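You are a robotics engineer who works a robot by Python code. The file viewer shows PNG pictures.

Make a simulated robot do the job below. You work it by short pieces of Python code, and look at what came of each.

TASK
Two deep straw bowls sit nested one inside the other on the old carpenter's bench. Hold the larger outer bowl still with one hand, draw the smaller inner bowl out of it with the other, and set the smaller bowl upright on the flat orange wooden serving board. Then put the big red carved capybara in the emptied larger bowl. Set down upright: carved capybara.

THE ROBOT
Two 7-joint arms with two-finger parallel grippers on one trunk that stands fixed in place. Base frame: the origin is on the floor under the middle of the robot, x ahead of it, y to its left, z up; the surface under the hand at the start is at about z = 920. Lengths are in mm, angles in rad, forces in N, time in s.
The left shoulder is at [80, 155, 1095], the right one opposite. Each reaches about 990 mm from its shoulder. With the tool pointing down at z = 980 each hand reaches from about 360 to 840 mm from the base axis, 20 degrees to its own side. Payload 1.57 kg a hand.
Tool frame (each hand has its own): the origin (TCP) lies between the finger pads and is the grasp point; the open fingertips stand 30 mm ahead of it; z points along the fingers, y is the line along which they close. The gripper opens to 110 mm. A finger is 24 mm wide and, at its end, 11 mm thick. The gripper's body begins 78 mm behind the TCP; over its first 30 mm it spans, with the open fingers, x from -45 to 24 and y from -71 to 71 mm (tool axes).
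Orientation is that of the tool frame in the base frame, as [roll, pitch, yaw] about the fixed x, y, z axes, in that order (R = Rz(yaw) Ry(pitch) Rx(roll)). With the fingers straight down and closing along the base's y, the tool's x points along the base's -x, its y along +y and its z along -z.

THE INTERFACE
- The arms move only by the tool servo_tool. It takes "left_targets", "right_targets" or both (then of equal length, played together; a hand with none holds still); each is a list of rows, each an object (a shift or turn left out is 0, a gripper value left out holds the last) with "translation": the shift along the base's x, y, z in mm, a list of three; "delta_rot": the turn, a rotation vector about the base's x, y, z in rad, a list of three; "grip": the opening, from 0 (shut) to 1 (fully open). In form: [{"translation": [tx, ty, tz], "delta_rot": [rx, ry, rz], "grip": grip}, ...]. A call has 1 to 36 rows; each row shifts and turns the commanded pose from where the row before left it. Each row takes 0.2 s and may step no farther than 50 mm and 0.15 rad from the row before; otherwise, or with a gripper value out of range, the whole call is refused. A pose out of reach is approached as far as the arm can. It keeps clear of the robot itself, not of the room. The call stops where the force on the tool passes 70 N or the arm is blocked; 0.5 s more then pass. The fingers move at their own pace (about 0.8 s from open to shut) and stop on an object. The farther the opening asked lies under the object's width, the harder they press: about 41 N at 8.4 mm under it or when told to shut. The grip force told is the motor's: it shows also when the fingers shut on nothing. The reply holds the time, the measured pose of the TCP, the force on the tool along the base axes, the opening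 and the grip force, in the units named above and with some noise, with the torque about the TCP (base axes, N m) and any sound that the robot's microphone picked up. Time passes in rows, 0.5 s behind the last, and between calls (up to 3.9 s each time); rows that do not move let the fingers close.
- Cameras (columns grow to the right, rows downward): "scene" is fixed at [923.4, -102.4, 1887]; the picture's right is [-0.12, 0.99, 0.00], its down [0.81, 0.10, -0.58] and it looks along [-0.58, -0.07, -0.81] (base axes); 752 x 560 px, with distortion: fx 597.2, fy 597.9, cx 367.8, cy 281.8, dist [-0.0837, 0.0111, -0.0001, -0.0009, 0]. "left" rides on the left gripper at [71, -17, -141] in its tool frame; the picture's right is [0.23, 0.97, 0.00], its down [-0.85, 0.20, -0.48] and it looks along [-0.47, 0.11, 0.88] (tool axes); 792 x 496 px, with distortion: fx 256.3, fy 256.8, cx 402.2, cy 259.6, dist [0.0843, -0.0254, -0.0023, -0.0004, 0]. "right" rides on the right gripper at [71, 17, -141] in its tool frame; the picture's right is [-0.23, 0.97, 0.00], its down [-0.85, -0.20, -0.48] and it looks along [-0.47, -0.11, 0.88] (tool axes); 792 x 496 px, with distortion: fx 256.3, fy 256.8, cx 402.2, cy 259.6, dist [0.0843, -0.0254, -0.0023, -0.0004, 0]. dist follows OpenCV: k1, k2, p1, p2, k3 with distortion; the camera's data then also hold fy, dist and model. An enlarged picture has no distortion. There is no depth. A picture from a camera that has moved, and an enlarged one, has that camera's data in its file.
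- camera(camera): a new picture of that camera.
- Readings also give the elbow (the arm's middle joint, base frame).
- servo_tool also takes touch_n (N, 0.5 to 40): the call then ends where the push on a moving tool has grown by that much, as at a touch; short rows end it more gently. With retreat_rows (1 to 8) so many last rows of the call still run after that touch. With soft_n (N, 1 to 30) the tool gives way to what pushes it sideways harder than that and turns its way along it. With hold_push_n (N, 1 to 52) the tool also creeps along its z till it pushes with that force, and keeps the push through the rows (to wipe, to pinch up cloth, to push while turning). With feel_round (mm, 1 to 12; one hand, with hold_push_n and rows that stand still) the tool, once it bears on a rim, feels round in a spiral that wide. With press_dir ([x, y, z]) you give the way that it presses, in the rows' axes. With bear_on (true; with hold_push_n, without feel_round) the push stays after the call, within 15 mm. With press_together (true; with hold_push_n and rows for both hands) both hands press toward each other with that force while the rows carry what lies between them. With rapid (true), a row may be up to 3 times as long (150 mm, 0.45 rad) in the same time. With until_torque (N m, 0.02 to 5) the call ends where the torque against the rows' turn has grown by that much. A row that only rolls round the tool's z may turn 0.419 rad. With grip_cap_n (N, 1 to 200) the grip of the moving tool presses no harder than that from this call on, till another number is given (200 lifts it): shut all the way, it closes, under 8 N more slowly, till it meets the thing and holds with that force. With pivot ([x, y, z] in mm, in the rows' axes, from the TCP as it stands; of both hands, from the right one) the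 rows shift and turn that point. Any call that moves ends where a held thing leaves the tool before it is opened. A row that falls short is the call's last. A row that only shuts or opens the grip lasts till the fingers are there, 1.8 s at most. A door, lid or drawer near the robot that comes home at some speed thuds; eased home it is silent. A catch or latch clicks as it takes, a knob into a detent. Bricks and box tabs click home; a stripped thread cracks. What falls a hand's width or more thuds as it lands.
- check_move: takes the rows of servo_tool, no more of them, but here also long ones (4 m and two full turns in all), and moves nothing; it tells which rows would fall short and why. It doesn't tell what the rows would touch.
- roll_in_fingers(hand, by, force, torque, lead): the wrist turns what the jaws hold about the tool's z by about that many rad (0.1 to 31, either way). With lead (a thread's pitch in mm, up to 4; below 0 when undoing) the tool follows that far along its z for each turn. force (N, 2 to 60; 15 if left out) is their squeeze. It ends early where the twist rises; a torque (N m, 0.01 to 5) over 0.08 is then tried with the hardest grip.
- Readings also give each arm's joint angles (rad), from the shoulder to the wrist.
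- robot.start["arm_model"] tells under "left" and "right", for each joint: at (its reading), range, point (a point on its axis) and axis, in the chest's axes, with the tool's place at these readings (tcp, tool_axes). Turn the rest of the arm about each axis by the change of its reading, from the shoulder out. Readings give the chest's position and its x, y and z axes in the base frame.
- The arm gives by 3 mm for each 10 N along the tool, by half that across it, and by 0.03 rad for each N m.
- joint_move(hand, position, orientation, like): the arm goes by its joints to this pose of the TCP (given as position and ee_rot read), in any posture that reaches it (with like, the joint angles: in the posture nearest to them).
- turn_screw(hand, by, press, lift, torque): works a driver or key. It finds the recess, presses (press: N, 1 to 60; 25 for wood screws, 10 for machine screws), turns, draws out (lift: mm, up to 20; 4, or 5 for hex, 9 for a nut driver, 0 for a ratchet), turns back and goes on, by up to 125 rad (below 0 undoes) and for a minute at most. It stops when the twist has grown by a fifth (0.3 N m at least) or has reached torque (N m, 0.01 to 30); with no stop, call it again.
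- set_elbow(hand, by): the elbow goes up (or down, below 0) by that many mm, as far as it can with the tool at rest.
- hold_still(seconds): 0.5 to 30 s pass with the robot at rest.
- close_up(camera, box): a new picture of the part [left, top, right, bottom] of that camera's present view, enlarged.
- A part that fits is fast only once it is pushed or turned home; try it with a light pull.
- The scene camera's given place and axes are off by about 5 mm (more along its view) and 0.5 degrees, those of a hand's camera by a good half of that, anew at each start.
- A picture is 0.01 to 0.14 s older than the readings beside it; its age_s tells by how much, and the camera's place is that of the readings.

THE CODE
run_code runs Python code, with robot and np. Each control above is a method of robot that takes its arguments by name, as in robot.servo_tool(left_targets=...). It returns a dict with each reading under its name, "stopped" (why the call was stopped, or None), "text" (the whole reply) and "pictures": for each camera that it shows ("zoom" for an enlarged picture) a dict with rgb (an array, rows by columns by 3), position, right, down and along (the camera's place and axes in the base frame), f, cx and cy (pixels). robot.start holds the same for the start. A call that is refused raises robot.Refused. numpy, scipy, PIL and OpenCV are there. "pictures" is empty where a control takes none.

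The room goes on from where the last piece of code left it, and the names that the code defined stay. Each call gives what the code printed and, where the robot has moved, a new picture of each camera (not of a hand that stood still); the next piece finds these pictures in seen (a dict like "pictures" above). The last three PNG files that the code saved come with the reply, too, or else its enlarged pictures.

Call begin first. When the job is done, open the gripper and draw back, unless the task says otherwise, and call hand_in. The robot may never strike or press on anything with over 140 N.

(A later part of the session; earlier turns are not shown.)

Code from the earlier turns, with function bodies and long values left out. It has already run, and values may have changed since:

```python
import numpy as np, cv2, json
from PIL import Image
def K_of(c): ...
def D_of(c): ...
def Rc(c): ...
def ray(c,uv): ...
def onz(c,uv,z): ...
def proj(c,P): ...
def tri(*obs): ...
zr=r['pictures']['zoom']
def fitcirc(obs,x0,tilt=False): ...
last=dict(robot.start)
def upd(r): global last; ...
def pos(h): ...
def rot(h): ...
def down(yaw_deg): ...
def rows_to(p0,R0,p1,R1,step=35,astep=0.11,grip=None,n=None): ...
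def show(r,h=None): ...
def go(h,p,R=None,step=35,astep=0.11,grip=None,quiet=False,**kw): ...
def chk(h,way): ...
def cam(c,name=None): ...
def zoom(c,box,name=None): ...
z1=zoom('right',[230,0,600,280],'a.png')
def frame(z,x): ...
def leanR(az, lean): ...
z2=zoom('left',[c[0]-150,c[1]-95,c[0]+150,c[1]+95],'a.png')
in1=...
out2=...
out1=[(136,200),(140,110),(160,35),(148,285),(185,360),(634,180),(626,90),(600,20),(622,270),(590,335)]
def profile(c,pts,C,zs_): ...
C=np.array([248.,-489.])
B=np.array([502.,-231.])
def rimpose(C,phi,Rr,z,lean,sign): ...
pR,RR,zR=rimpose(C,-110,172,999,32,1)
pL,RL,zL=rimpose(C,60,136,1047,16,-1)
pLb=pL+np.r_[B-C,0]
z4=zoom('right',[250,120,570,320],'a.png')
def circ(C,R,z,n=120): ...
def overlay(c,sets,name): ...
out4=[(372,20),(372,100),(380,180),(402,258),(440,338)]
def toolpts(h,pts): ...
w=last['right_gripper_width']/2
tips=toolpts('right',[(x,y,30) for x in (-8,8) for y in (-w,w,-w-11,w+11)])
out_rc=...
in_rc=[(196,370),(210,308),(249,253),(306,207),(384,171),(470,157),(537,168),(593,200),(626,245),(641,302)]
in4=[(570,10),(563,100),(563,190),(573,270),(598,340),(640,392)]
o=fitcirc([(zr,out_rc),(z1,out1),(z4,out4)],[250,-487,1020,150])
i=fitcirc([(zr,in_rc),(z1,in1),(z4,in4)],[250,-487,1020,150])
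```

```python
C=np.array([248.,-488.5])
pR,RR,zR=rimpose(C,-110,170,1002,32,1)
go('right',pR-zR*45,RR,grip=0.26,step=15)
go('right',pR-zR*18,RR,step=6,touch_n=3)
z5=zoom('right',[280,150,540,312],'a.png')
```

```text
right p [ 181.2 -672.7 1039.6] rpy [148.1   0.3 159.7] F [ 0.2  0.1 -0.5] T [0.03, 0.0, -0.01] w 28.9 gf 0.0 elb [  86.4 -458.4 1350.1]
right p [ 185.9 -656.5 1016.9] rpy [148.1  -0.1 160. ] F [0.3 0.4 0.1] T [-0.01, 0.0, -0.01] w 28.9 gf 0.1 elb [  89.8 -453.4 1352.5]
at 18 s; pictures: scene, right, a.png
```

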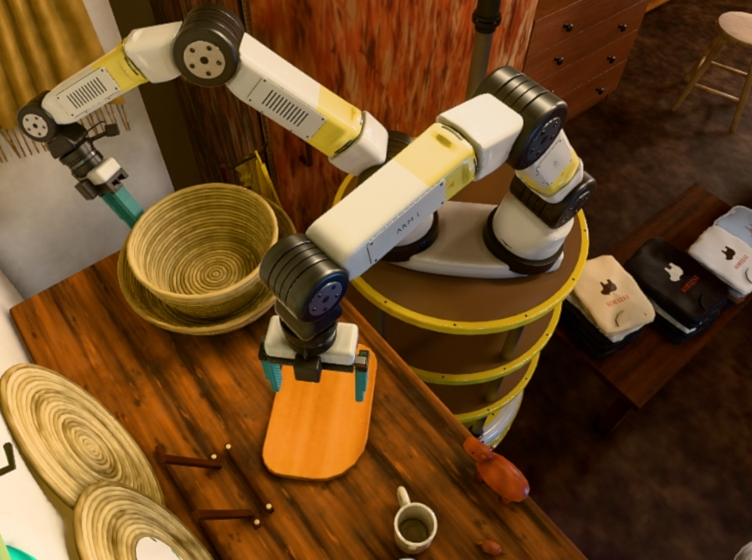

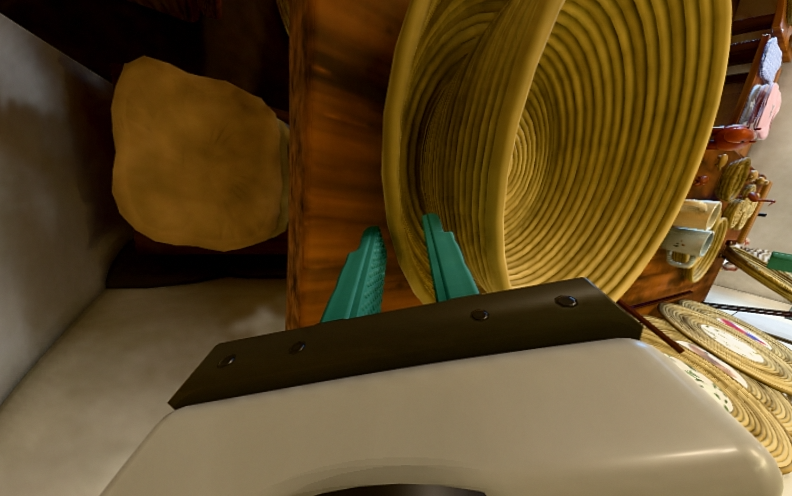

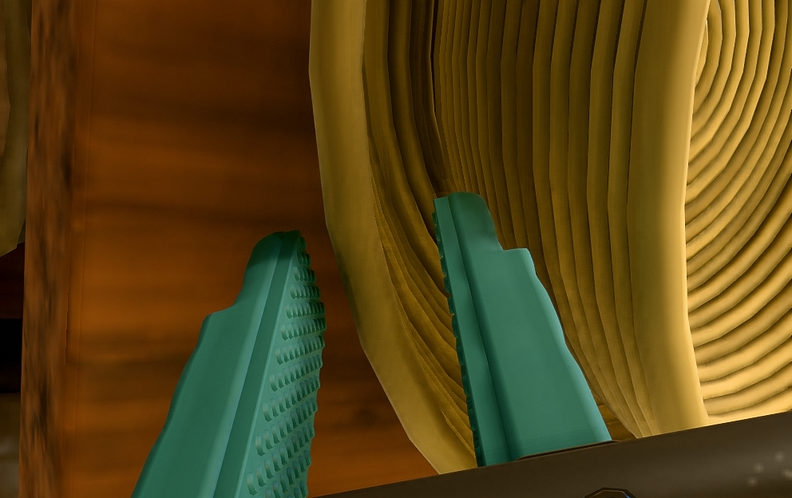

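```python
s_before=zoom('scene',[100,160,320,350])
go('right',pR+zR*0,RR,step=5,touch_n=3)
z5=zoom('right',[280,150,540,312],'a.png')
r=upd(robot.servo_tool(right_targets=[{'grip':0.17}]+[{}]*2,grip_cap_n=15));show(r,'right')
r=upd(robot.servo_tool(right_targets=[{'grip':0.0}]+[{}]*5,grip_cap_n=15));show(r,'right')
z6=zoom('right',[280,150,540,312],'b.png')
s_after=zoom('scene',[100,160,320,350],'c.png')
```

```text
right p [ 190.3 -647.8 1001.9] rpy [148.1   0.  160.1] F [ 0.7 -0.7 -0.6] T [-0.01, 0.02, -0.01] w 28.9 gf 0.1 elb [  94.  -448.2 1353.9]
right p [ 189.9 -647.3 1002.2] rpy [148.2   0.2 159.9] F [1.1 1.5 1. ] T [-0.22, 0.08, -0.05] w 20.7 gf 10.4 elb [  93.3 -451.2 1354. ]
right p [ 190.3 -647.7 1002.3] rpy [148.5   0.1 159.9] F [ 1.6 -1.3  0.7] T [-0.32, 0.17, -0.02] w 20.6 gf 12.4 elb [  90.6 -448.8 1357.4]
at 22 s; pictures: scene, right, a.png, b.png, c.png
```

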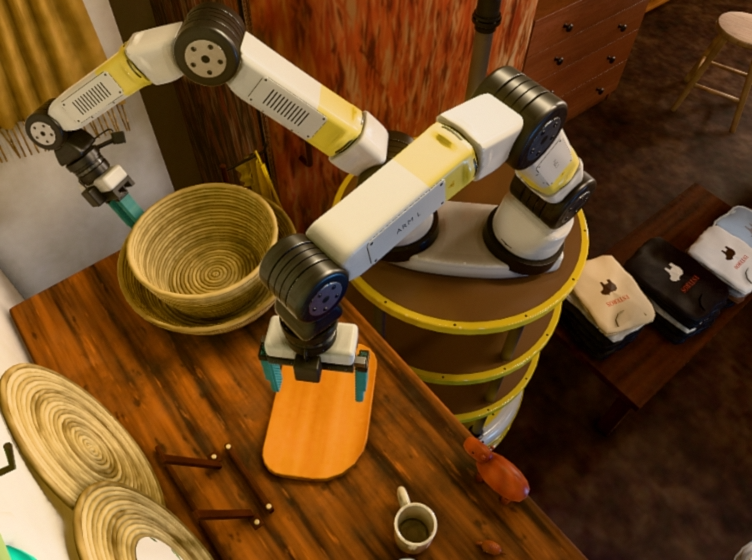

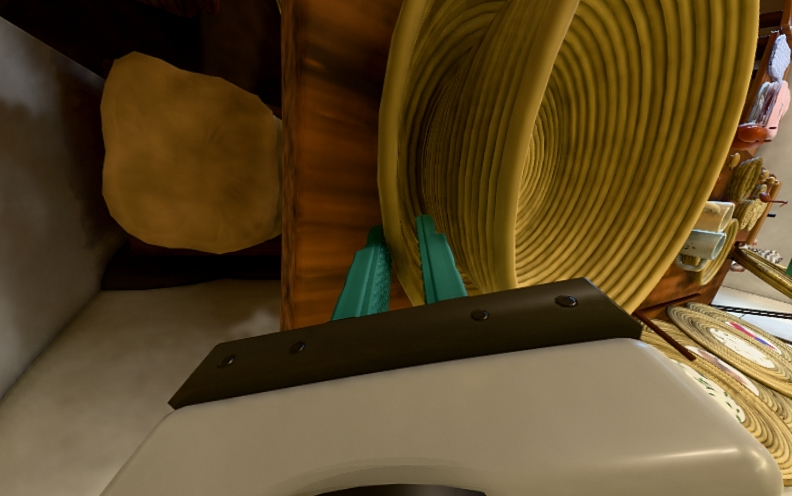

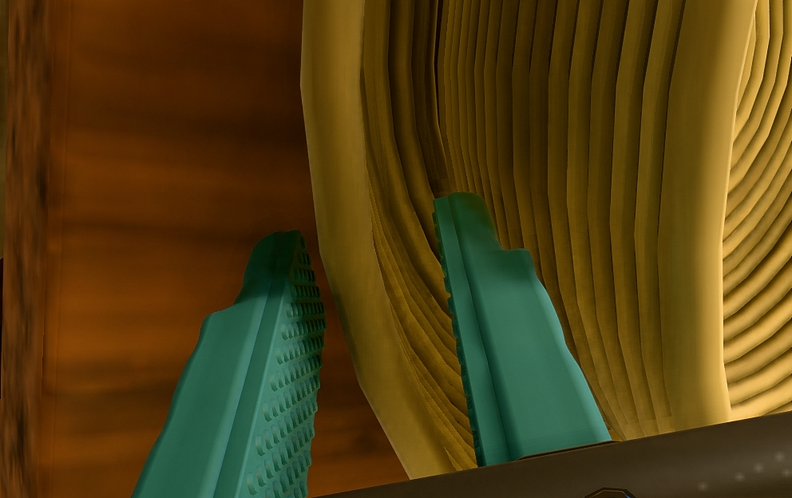

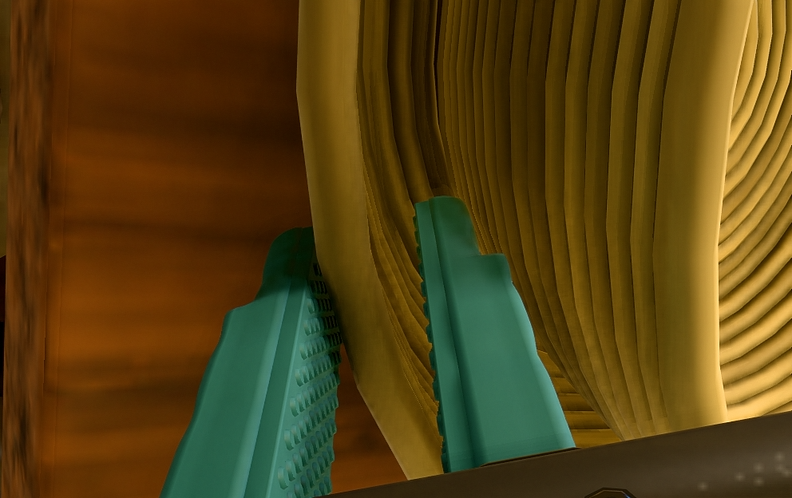

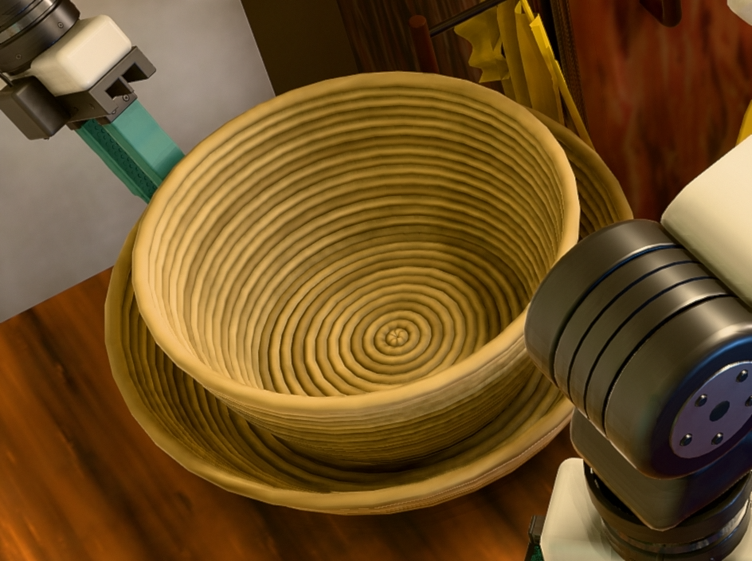

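```python
xt=RR.apply([1,0,0])
for k in range(3):
    r=upd(robot.servo_tool(right_targets=[{'delta_rot':(xt*np.radians(1.0)).tolist()}]*2+[{}]*3));show(r,'right')
    t=np.array(r['right_ft_torque'])@xt;print(t)
    if t<0.08: break
z6=zoom('right',[280,150,540,312],'b.png')
```

```text
right p [ 191.  -646.9 1002.9] rpy [150.3   0.1 159.8] F [1.8 0.7 1. ] T [-0.28, 0.33, 0.02] w 19.5 gf 12.3 elb [  93.6 -444.8 1364.5]
0.37598058111752514
right p [ 191.3 -646.8 1003. ] rpy [152.3   0.1 160. ] F [1.3 2.9 2.4] T [-0.27, 0.2, 0.01] w 19.0 gf 12.6 elb [  95.5 -439.  1366.3]
0.3221210362773291
right p [ 191.  -647.1 1003. ] rpy [153.6   0.  159.9] F [0.4 1.4 4.1] T [-0.07, 0.01, -0.02] w 18.1 gf 12.5 elb [  92.4 -433.2 1371.1]
0.0691986848882703
at 25 s; pictures: scene, right, b.png
```

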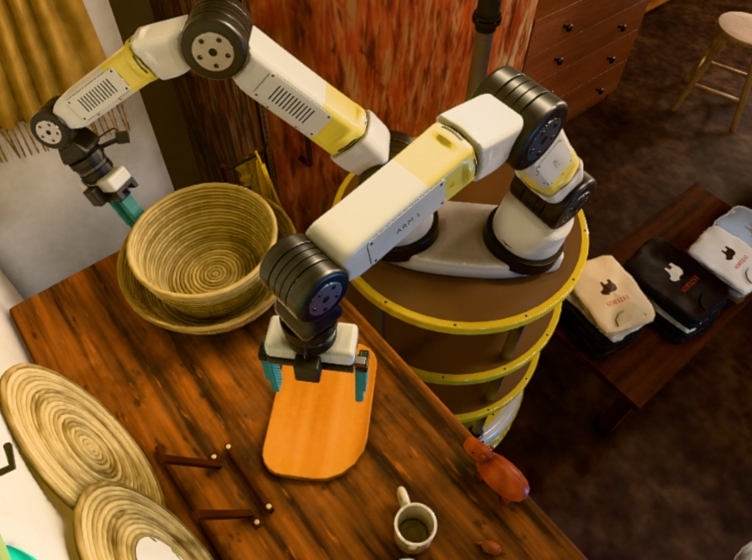

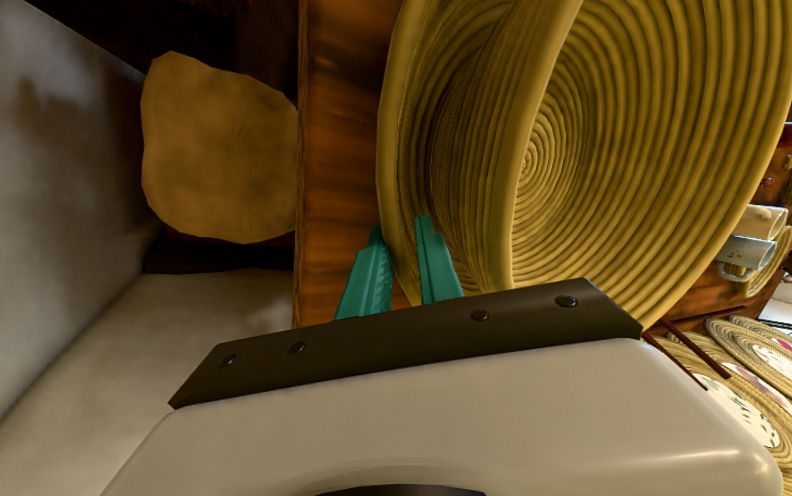

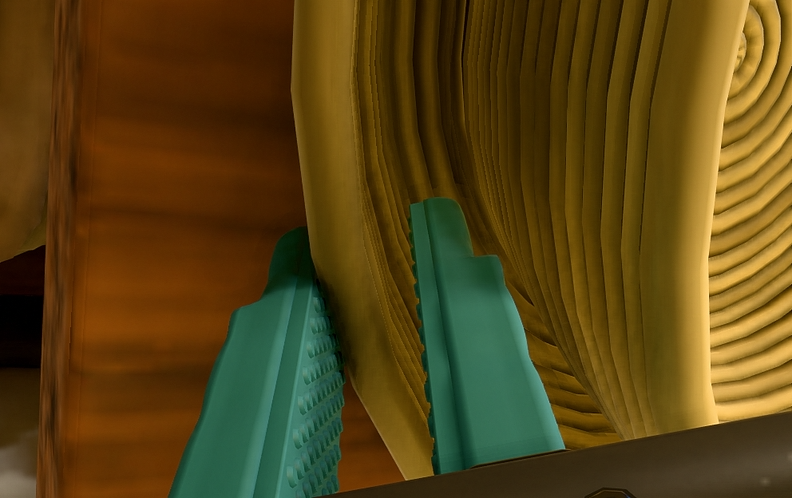

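```python
r=upd(robot.servo_tool(right_targets=[{'grip':0.0}]+[{}]*3,grip_cap_n=25));show(r,'right')
pL,RL,zL=rimpose(C,60,135,1050,14,-1)
go('left',[430,-290,1170],down(-15),grip=0.4)
go('left',pL-zL*90,RL)
go('left',pL-zL*50,RL,step=15)
z7=zoom('left',[270,140,540,310],'a.png')
overlay(z7,[(circ(C,135,1050),(0,0,255)),(circ(C,170,1002),(255,0,0)),(pL,(255,255,255))],'b.png')
```

```text
right p [ 191. -647. 1003.] rpy [153.7   0.  159.9] F [0.8 0.6 3.2] T [0.16, 0.0, -0.02] w 17.7 gf 23.3 elb [  95.4 -432.8 1373.4]
left p [ 429.7 -290.1 1168.5] rpy [179.7  -0.2 165. ] F [-0.5  0.  -1.1] T [0.01, -0.01, 0.02] w 43.8 gf 0.0 elb [ 228.9   -2.5 1426.4]
left p [ 327.1 -353.6 1138.5] rpy [-165.8    0.2  149.9] F [0.8 0.5 0.3] T [-0.03, 0.03, 0.02] w 43.8 gf 0.0 elb [ 210.1   13.1 1435.9]
left p [ 321.5 -359.4 1098.5] rpy [-166.2   -0.5  149.9] F [ 0.2  0.  -0.2] T [-0.04, 0.01, -0.01] w 43.8 gf 0.0 elb [ 216.7    0.8 1431.9]
at 30 s; pictures: scene, left, a.png, b.png
```

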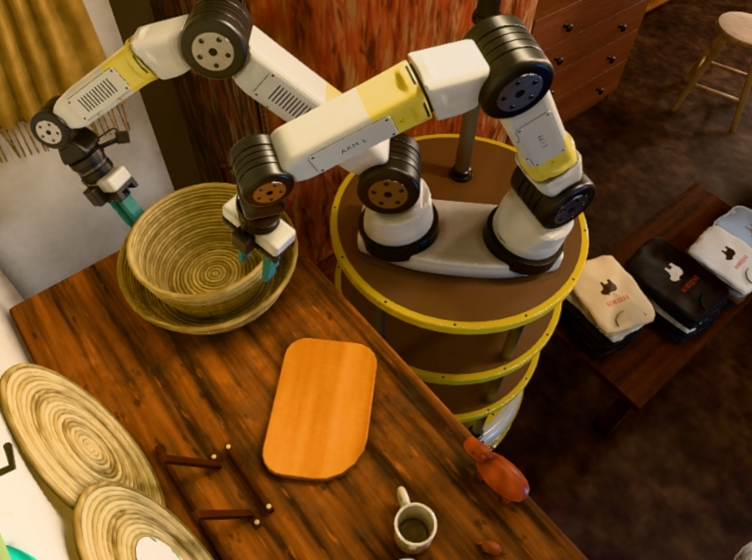

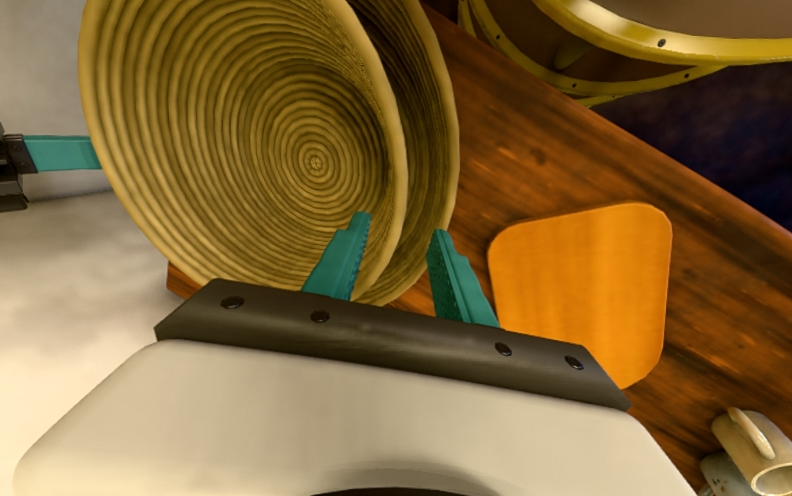

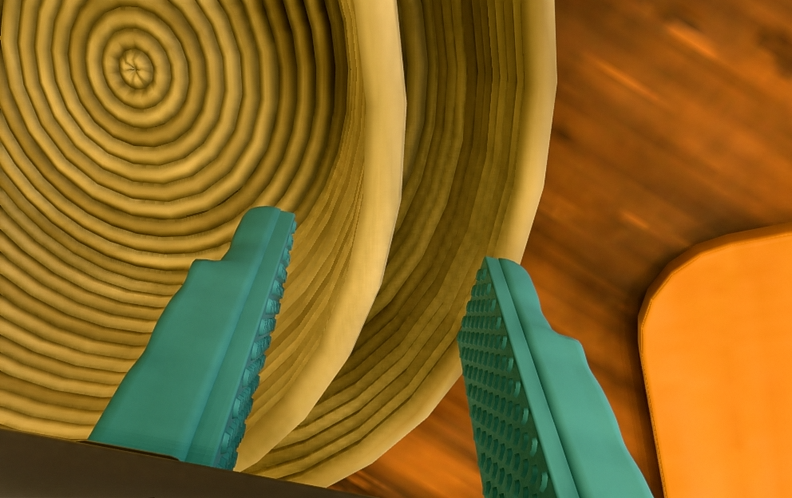

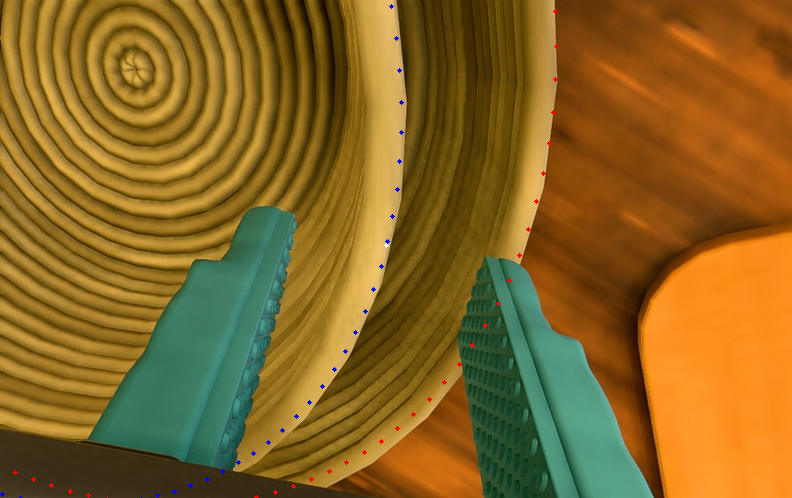

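```python
w=last['left_gripper_width']/2
print(proj(z7,toolpts('left',[(8,y,30) for y in (-w-11,-w,w,w+11)])))
pL,RL,zL=rimpose(C,60,130,1050,15,-1)
go('left',pL-zL*35,RL,step=8)
go('left',pL+zL*8,RL,step=5,touch_n=3)
z8=zoom('left',[270,140,540,310],'a.png')
r=upd(robot.servo_tool(left_targets=[{'grip':0.25}]+[{}]*2,grip_cap_n=12));show(r,'left')
r=upd(robot.servo_tool(left_targets=[{'grip':0.0}]+[{}]*5,grip_cap_n=12));show(r)
z9=zoom('left',[270,140,540,310],'b.png')
print(np.array(r['left_ft_torque'])@RL.apply([1,0,0]))
```

```text
[[262.8 211.4]
 [309.8 221.7]
 [490.9 261.5]
 [534.9 271.1]]
left p [ 317.2 -368.7 1083.4] rpy [-164.9    0.1  149.8] F [ 0.5  0.9 -0.3] T [0.0, 0.0, 0.03] w 43.8 gf 0.1 elb [ 218.    -5.2 1427.4]
left p [ 311.1 -378.6 1042.5] rpy [-165.     0.   150.3] F [ 0.6 -0.3  0.1] T [0.04, 0.01, 0.02] w 43.8 gf 0.0 elb [ 222.5  -20.4 1417.2]
left p [ 311.1 -378.3 1042.2] rpy [-165.    -0.1  150.2] F [-0.3  0.3 -0.6] T [-0.04, -0.01, -0.02] w 31.4 gf 0.1 elb [ 222.5  -20.4 1417.2]
left p [ 311.5 -378.8 1042.7] rpy [-164.2   -0.1  150.7] F [ 1.2 -0.9  1.7] T [-0.37, 0.32, 0.28] w 8.4 gf 11.4 elb [ 223.9  -16.7 1418.3]
right p [ 190.8 -647.1 1003. ] rpy [153.9   0.  160. ] F [0.2 0.4 3.1] T [0.0, -0.08, -0.06] w 17.7 gf 23.3 elb [  95.4 -432.8 1373.4]
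0.4804293994002422
at 38 s; pictures: scene, left, a.png, b.png
```

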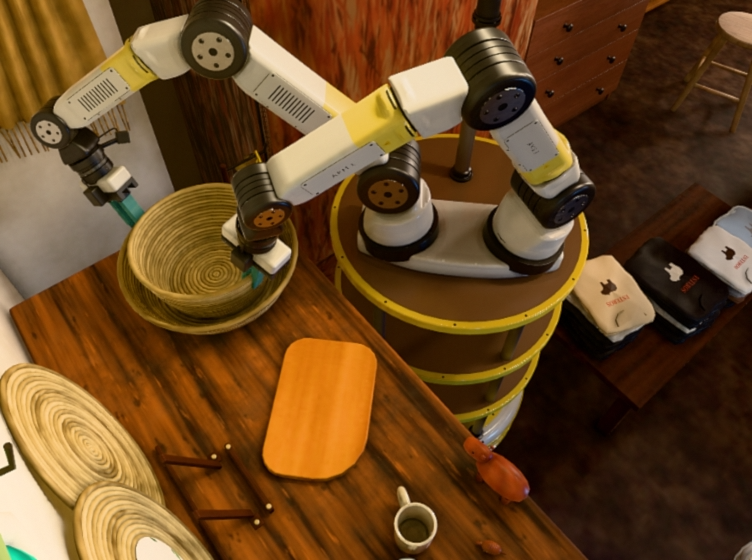

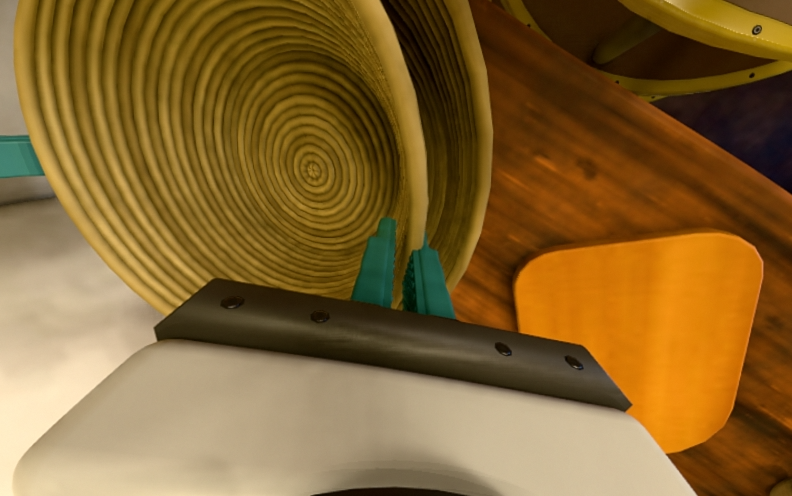

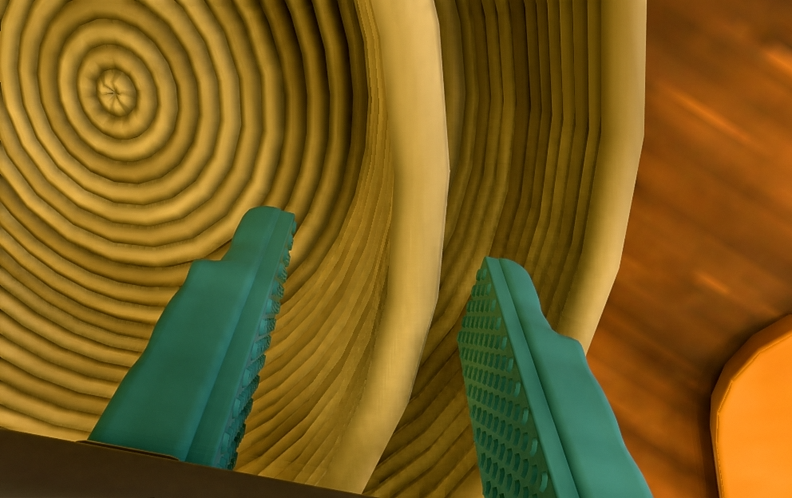

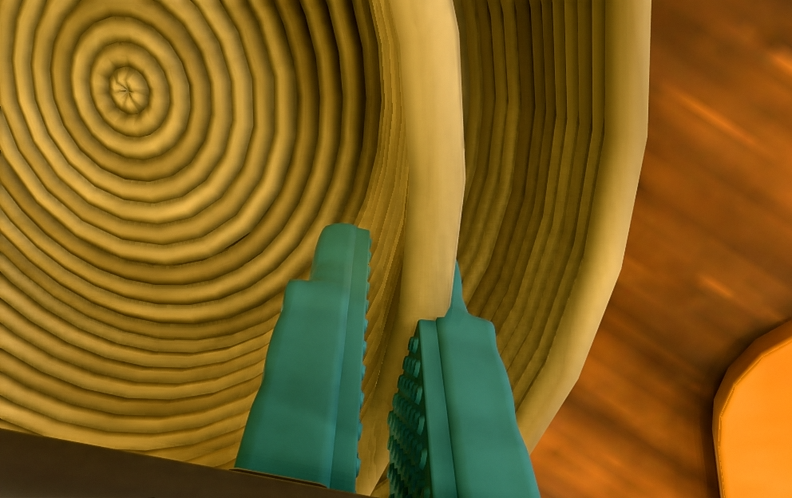

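```python
for k in range(6):
    r=upd(robot.hold_still(seconds=0.5))
    T=np.array(r['left_ft_torque']);Tt=rot('left').inv().apply(T);print(np.round(Tt,2).tolist(),np.array(r['left_force']),r['left_gripper_width'])
    Tt[1]=0
    if np.linalg.norm(Tt)<0.1: break
    rv=rot('left').apply(Tt/np.linalg.norm(Tt))*np.radians(min(2,np.linalg.norm(Tt)*5))
    r=upd(robot.servo_tool(left_targets=[{'delta_rot':(rv/2).tolist()}]*2))
show(r)
z9=zoom('left',[270,140,540,310],'b.png')
```

```text
[0.5, -0.08, -0.32] [ 0.2 -1.3  1.4] 8.4
[-0.1, 0.02, -0.03] [ 0.2 -1.   2.5] 7.7
[0.11, 0.04, -0.1] [-0.1 -2.   1.9] 7.7
[0.03, -0.04, -0.02] [0.6 0.  2.1] 7.7
left p [ 311.2 -378.2 1042.5] rpy [-163.4   -0.3  151.7] F [0.6 0.  2.1] T [-0.04, -0.02, 0.03] w 7.7 gf 7.7 elb [ 226.9  -17.2 1418.8]
right p [ 190.8 -647.  1003. ] rpy [153.9   0.  159.9] F [-0.2  0.5  2.8] T [0.14, 0.03, -0.05] w 17.7 gf 23.6 elb [  95.4 -432.8 1373.4]
at 42 s; pictures: scene, b.png
```

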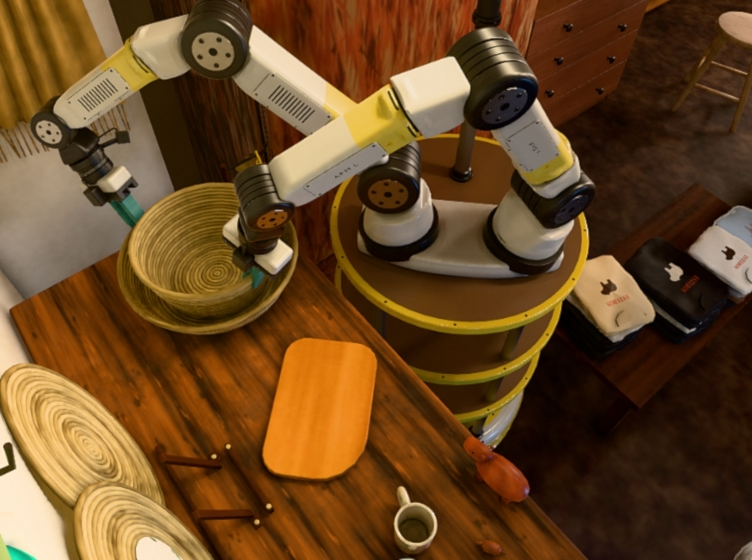

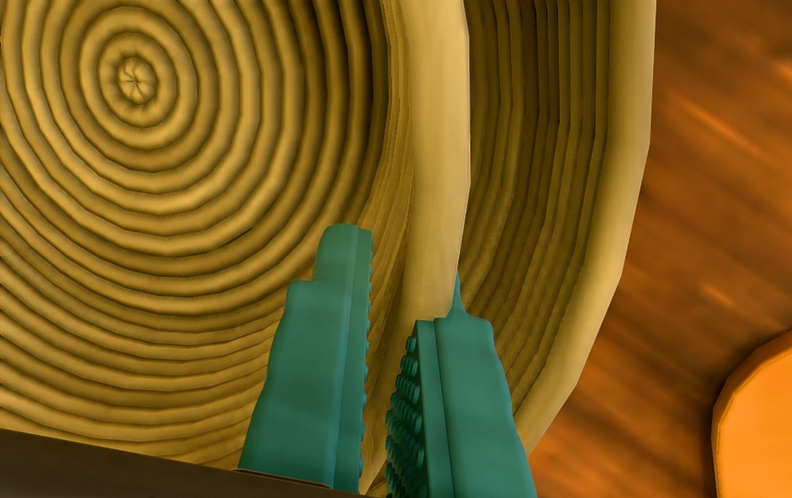

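```python
r=upd(robot.servo_tool(left_targets=[{'grip':0.0}]+[{}]*3,grip_cap_n=36));show(r)
ref=cam('left'); pG,RG=pos('left'),rot('left')
zref=zoom('left',[0,0,480,300])
r=upd(robot.servo_tool(left_targets=[{'translation':[0,0,2.5]}]*8+[{}]*3));show(r)
zl=zoom('left',[0,0,480,300])
Image.fromarray(np.vstack([zref['rgb'],zl['rgb']])).save('a.png')
```

```text
left p [ 311.2 -378.3 1042.6] rpy [-163.4   -0.3  151.7] F [-0.3  1.1  0.9] T [-0.06, -0.03, -0.01] w 7.3 gf 34.0 elb [ 226.9  -17.2 1418.8]
right p [ 190.8 -647.1 1003. ] rpy [153.9   0.  159.9] F [0.  0.5 2.3] T [0.17, 0.03, -0.04] w 17.7 gf 23.3 elb [  95.4 -432.8 1373.4]
left p [ 311.4 -377.8 1063.8] rpy [-163.4   -0.4  151.7] F [ 0.2  0.2 -2.2] T [0.29, -0.17, 0.02] w 7.3 gf 33.7 elb [ 222.5  -11.4 1421.7]
right p [ 190.8 -647.1 1003. ] rpy [153.9   0.  160. ] F [0.9 1.3 3. ] T [0.02, 0.09, 0.04] w 17.7 gf 23.5 elb [  95.4 -432.8 1373.4]
at 46 s; pictures: scene, left, a.png
```

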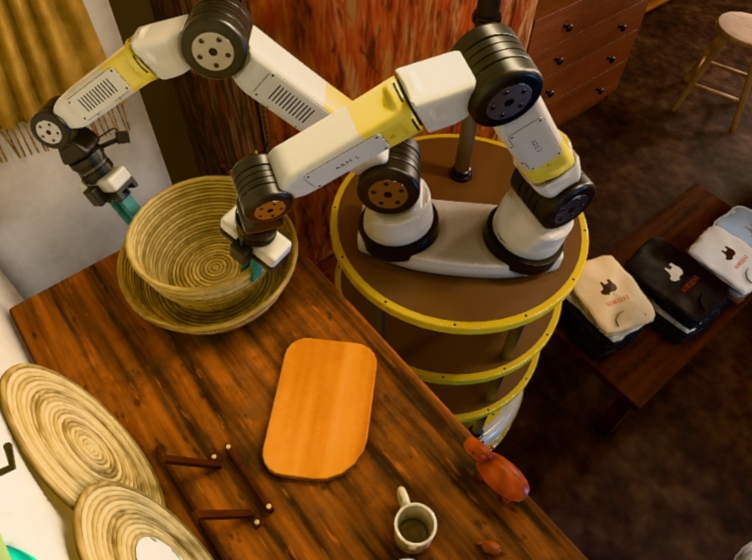

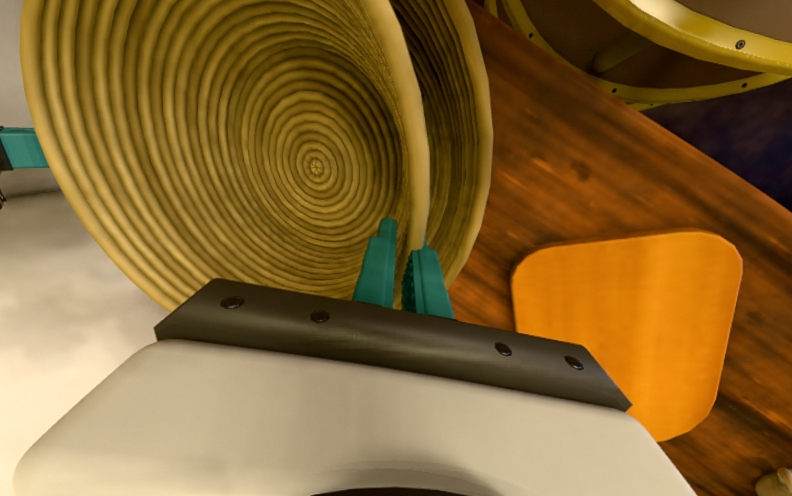

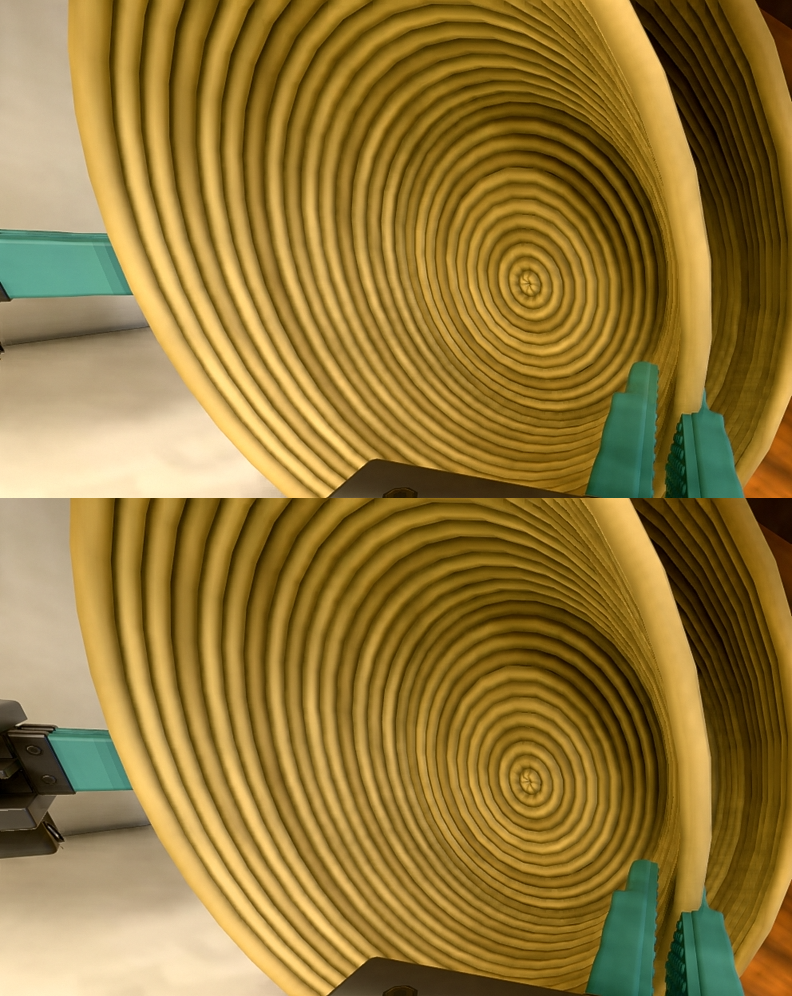

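```python
u=np.array([np.cos(np.radians(65)),np.sin(np.radians(65)),0])
rows=[{'translation':(u*4.5+[0,0,4]).tolist()}]*4+[{'translation':(u*2+[0,0,8]).tolist()}]*11+[{}]*2
r=upd(robot.servo_tool(left_targets=rows));show(r)
rv=cam('right')
```

```text
left p [ 327.8 -342.7 1166.2] rpy [-163.4   -0.4  151.7] F [ 0.   0.4 -2.1] T [0.29, -0.17, -0.04] w 7.3 gf 33.7 elb [ 208.2   34.1 1445.7]
right p [ 190.8 -647.1 1003. ] rpy [153.9   0.  160. ] F [0.  0.8 3.6] T [-0.07, -0.03, -0.08] w 17.7 gf 22.9 elb [  95.4 -432.8 1373.4]
at 49 s; pictures: scene, left
```

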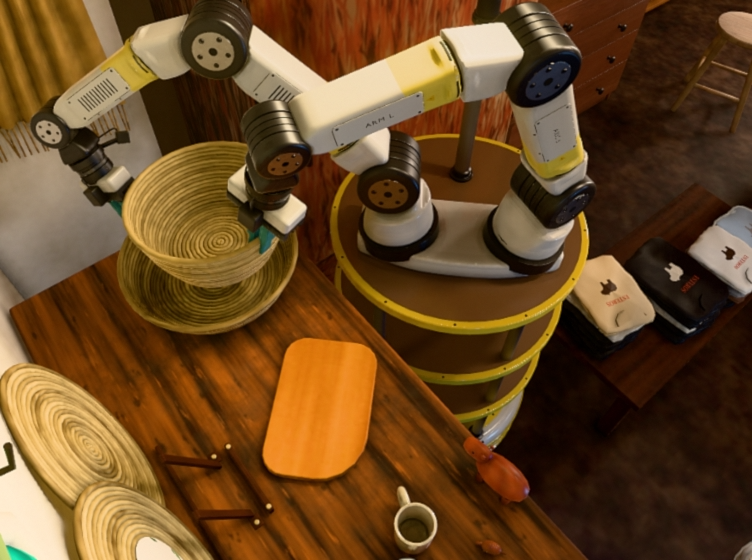

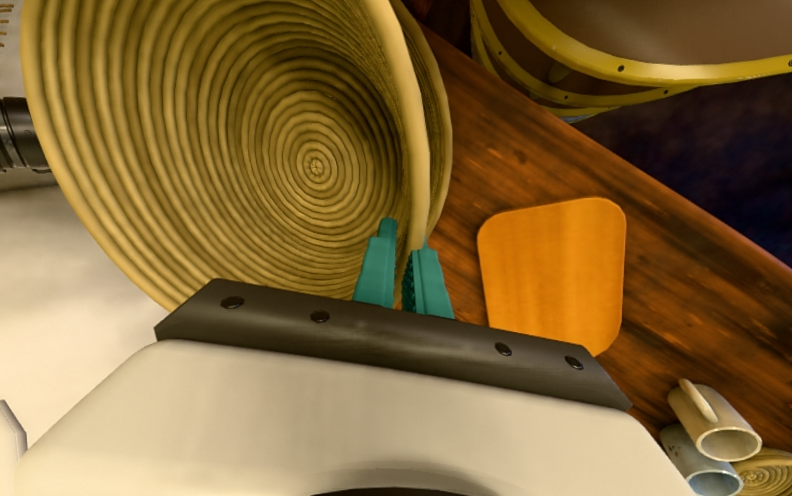

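```python
cb=onz(zref,(528,284),937);print(cb, tri((z7,(135,69)),(z8,(115,92))), onz(z8,(115,92),937))
Ci=np.array([249.,-487.])
off=pG[:2]-Ci;print(off)
RLh=rot('left')
tgt=np.r_[B+off,1166]
go('left',tgt,RLh,step=20)
go('left',np.r_[B+off,1075],RLh,step=15)
zs1=zoom('scene',[200,270,460,500],'a.png')
```

```text
[ 245.5 -486.5  937. ] (array([ 247.2, -487.3,  943. ]), [0.4, 0.4]) [ 246.5 -491.5  937. ]
[ 62.2 108.7]
left p [ 565.4 -120.2 1166. ] rpy [-163.1   -0.6  151.9] F [ 0.   0.2 -3.2] T [0.32, -0.18, -0.02] w 7.3 gf 33.4 elb [ 290.3  113.5 1424.5]
left p [ 562.8 -123.1 1074.8] rpy [-163.5   -0.3  151.5] F [-0.6  0.5 -2.1] T [0.27, -0.23, -0.01] w 7.3 gf 33.8 elb [ 302.9  108.8 1412.4]
at 55 s; pictures: scene, left, a.png
```

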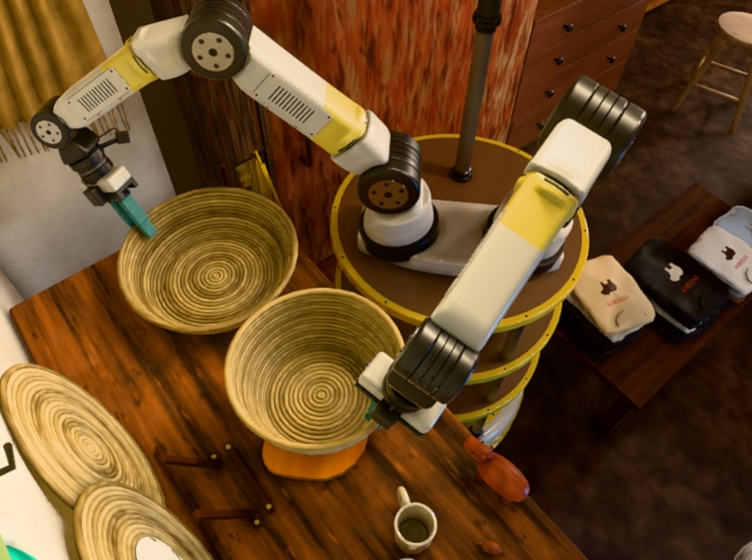

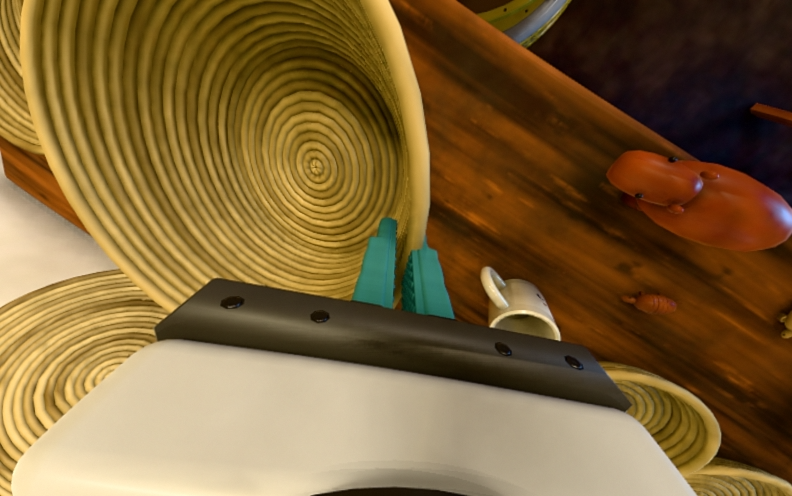

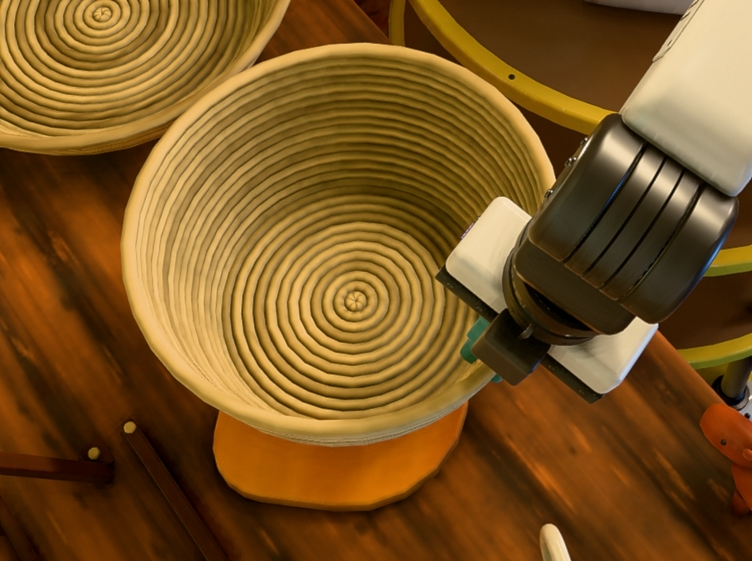

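```python
print(onz(zs1,(355,300),969), tri((zs1,(355,300)),(seen['left'],(316,167))))
vcap1=seen['left']
r=upd(robot.servo_tool(left_targets=[{'translation':[0,0,-4]}]*4+[{}]*2,touch_n=2));show(r,'left')
for k in range(20):
    r=upd(robot.servo_tool(left_targets=[{'translation':[0,0,-1.5]}]+[{}]*3))
    print(np.array(r['left_position']),np.array(r['left_force']),r['left_ft_torque'])
    if r['left_force'][2]>-0.3: break
```

```text
[ 506.7 -232.5  969. ] (array([ 498.3, -236.2,  957.3]), [3.4, 3.4])
left p [ 561.9 -123.5 1059.7] rpy [-163.5   -0.3  151.5] F [-0.8  1.1 -2.3] T [0.3, -0.21, -0.01] w 7.3 gf 33.6 elb [ 308.5  106.3 1413.1]
[ 563.  -121.8 1059.3] [-0.1 -0.2 -2.5] [0.26, -0.2, -0.01]
[ 563.4 -123.4 1055.9] [ 0.   0.2 -2.4] [0.26, -0.17, -0.01]
[ 562.5 -122.9 1054.5] [-0.7 -0.3 -2.2] [0.29, -0.2, 0.01]
[ 563.5 -123.8 1053.5] [ 0.5 -0.2 -2.4] [0.27, -0.17, 0.05]
[ 563.3 -123.3 1052.2] [-0.3 -0.3 -2.5] [0.27, -0.18, 0.01]
[ 563.3 -123.  1050.5] [ 0.2 -0.7 -1.1] [0.2, -0.01, 0.01]
[ 563.3 -122.9 1050.5] [-0.2  0.8  2.5] [0.2, -0.05, 0.03]
at 62 s; pictures: scene, left
```

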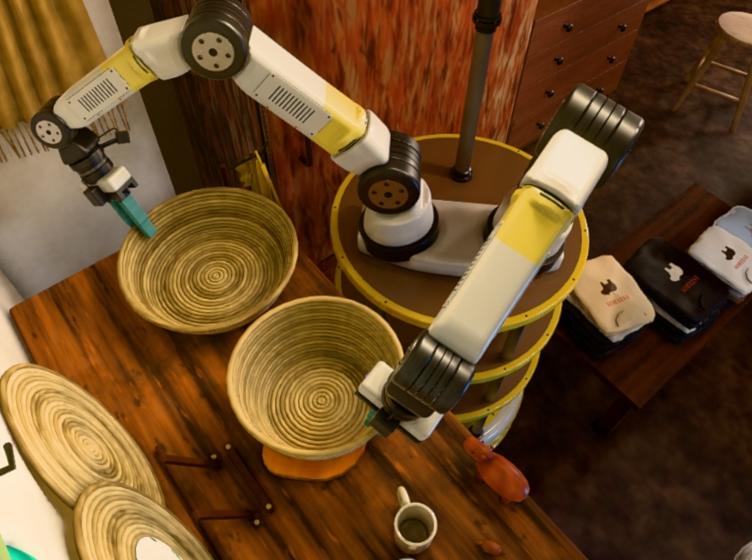

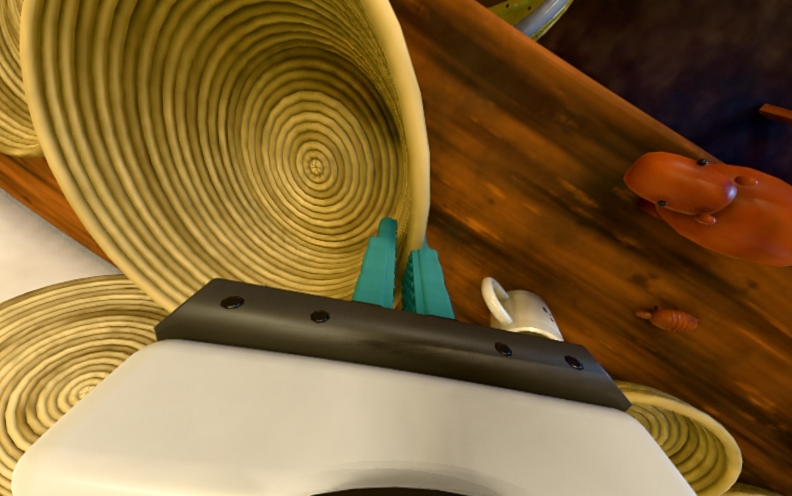

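```python
r=upd(robot.servo_tool(left_targets=[{'grip':0.15},{'grip':0.25},{'grip':0.38},{},{}]));show(r,'left')
zl_=rot('left').apply([0,0,1])
go('left',pos('left')-zl_*60,step=10)
go('left',pos('left')+[0,0,50],step=25)
r=upd(robot.servo_tool(right_targets=[{'grip':0.25},{'grip':0.38},{},{}]));show(r,'right')
zr_=rot('right').apply([0,0,1])
go('right',pos('right')-zr_*70,step=10)
zs1=zoom('scene',[100,170,460,500],'a.png')
```

```text
left p [ 563.2 -122.6 1050.5] rpy [-163.    -0.2  151.5] F [-0.4  1.1  0.7] T [-0.02, -0.02, 0.01] w 41.5 gf 0.0 elb [ 313.3  107.9 1409. ]
left p [ 572.7 -107.2 1107.1] rpy [-163.    -0.2  151.5] F [-0.1 -0.4 -0.8] T [0.0, -0.03, 0.02] w 41.5 gf 0.1 elb [ 303.2  118.1 1418.6]
left p [ 570.3 -108.6 1157. ] rpy [-163.1   -0.2  151.5] F [ 0.  -0.1  0. ] T [-0.01, -0.01, 0.02] w 41.5 gf 0.0 elb [ 294.3  119.2 1421.9]
right p [ 191.4 -647.7 1002.2] rpy [153.8  -0.2 159.8] F [ 0.  -0.8  0.2] T [-0.02, 0.01, 0.0] w 41.7 gf 0.2 elb [  96.6 -435.4 1373.2]
right p [ 180.5 -677.3 1066.5] rpy [153.7  -0.2 159.7] F [0.6 0.4 0.8] T [0.01, 0.0, 0.0] w 41.7 gf 0.1 elb [  93.4 -438.4 1365.8]
at 70 s; pictures: scene, right, left, a.png
```

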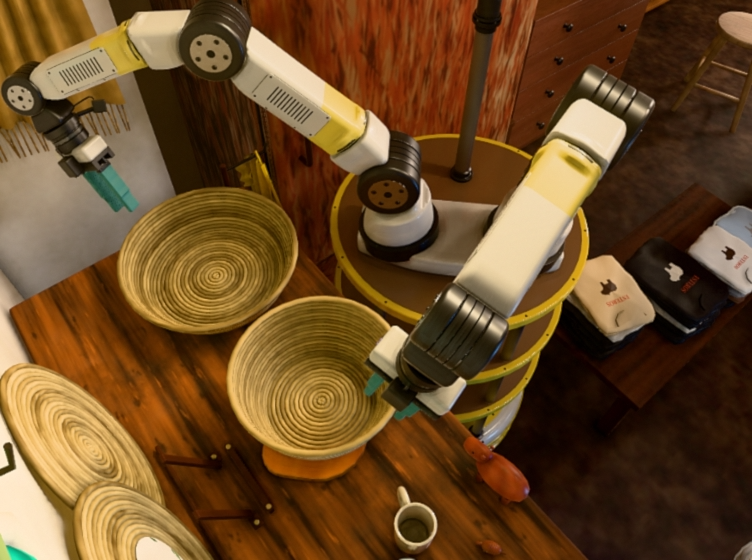

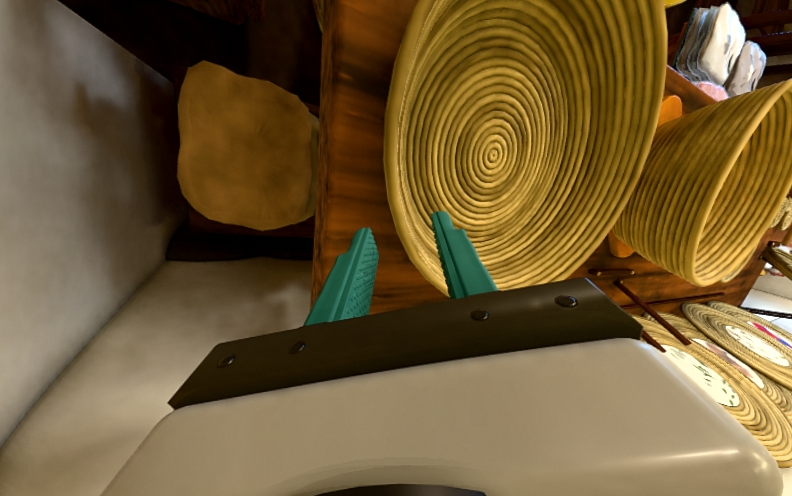

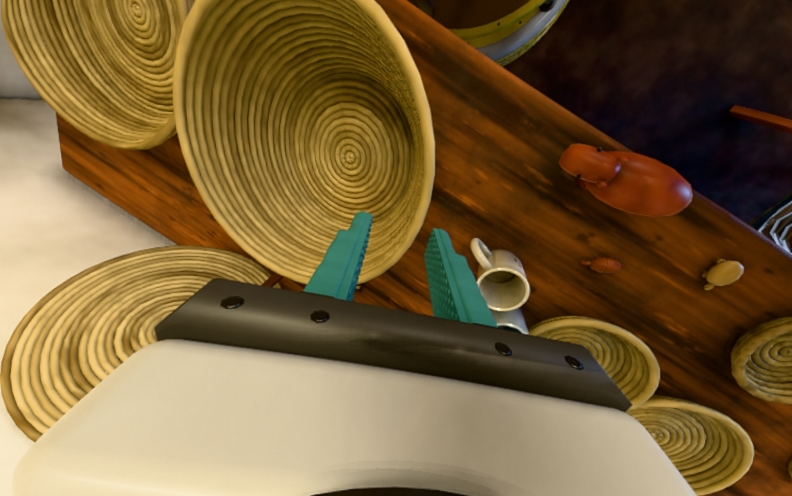

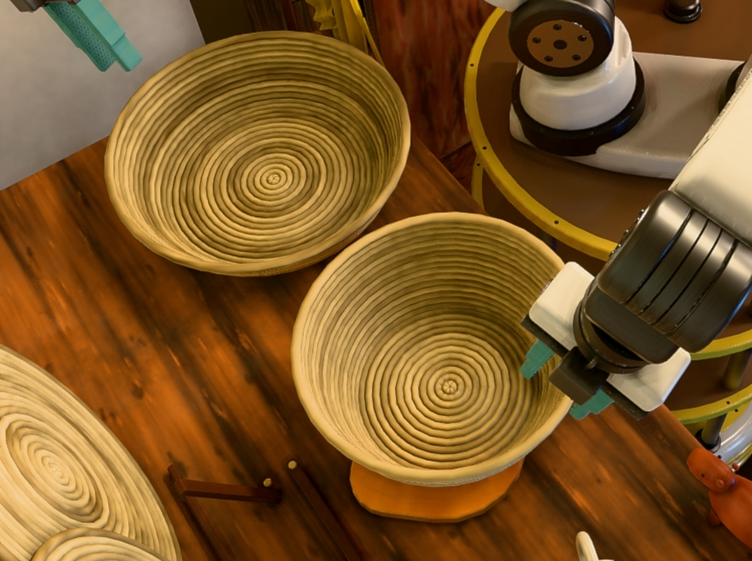

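```python
vcap2=seen['left']
go('left',[600,20,1150],down(15),grip=1.0)
go('left',[620,110,1100],down(50))
vcap3=cam('left')
c=proj(vcap3,[595,68,960])[0];print(c)
zc3=zoom('left',[c[0]-160,max(0,c[1]-110),c[0]+160,max(0,c[1]-110)+220],'a.png')
```

```text
left p [ 601.2   20.1 1151.5] rpy [ 179.6   -0.2 -164.9] F [-0.2  0.   0.2] T [0.0, 0.01, -0.01] w 109.9 gf 0.1 elb [ 268.7  126.9 1441.2]
left p [ 620.9  110.4 1096.9] rpy [ 179.8   -0.1 -129.9] F [0.2 1.1 0.5] T [0.0, 0.0, -0.03] w 109.9 gf 0.1 elb [ 278.5  143.3 1431.8]
[406.  143.9]
at 74 s; pictures: scene, left, a.png
```

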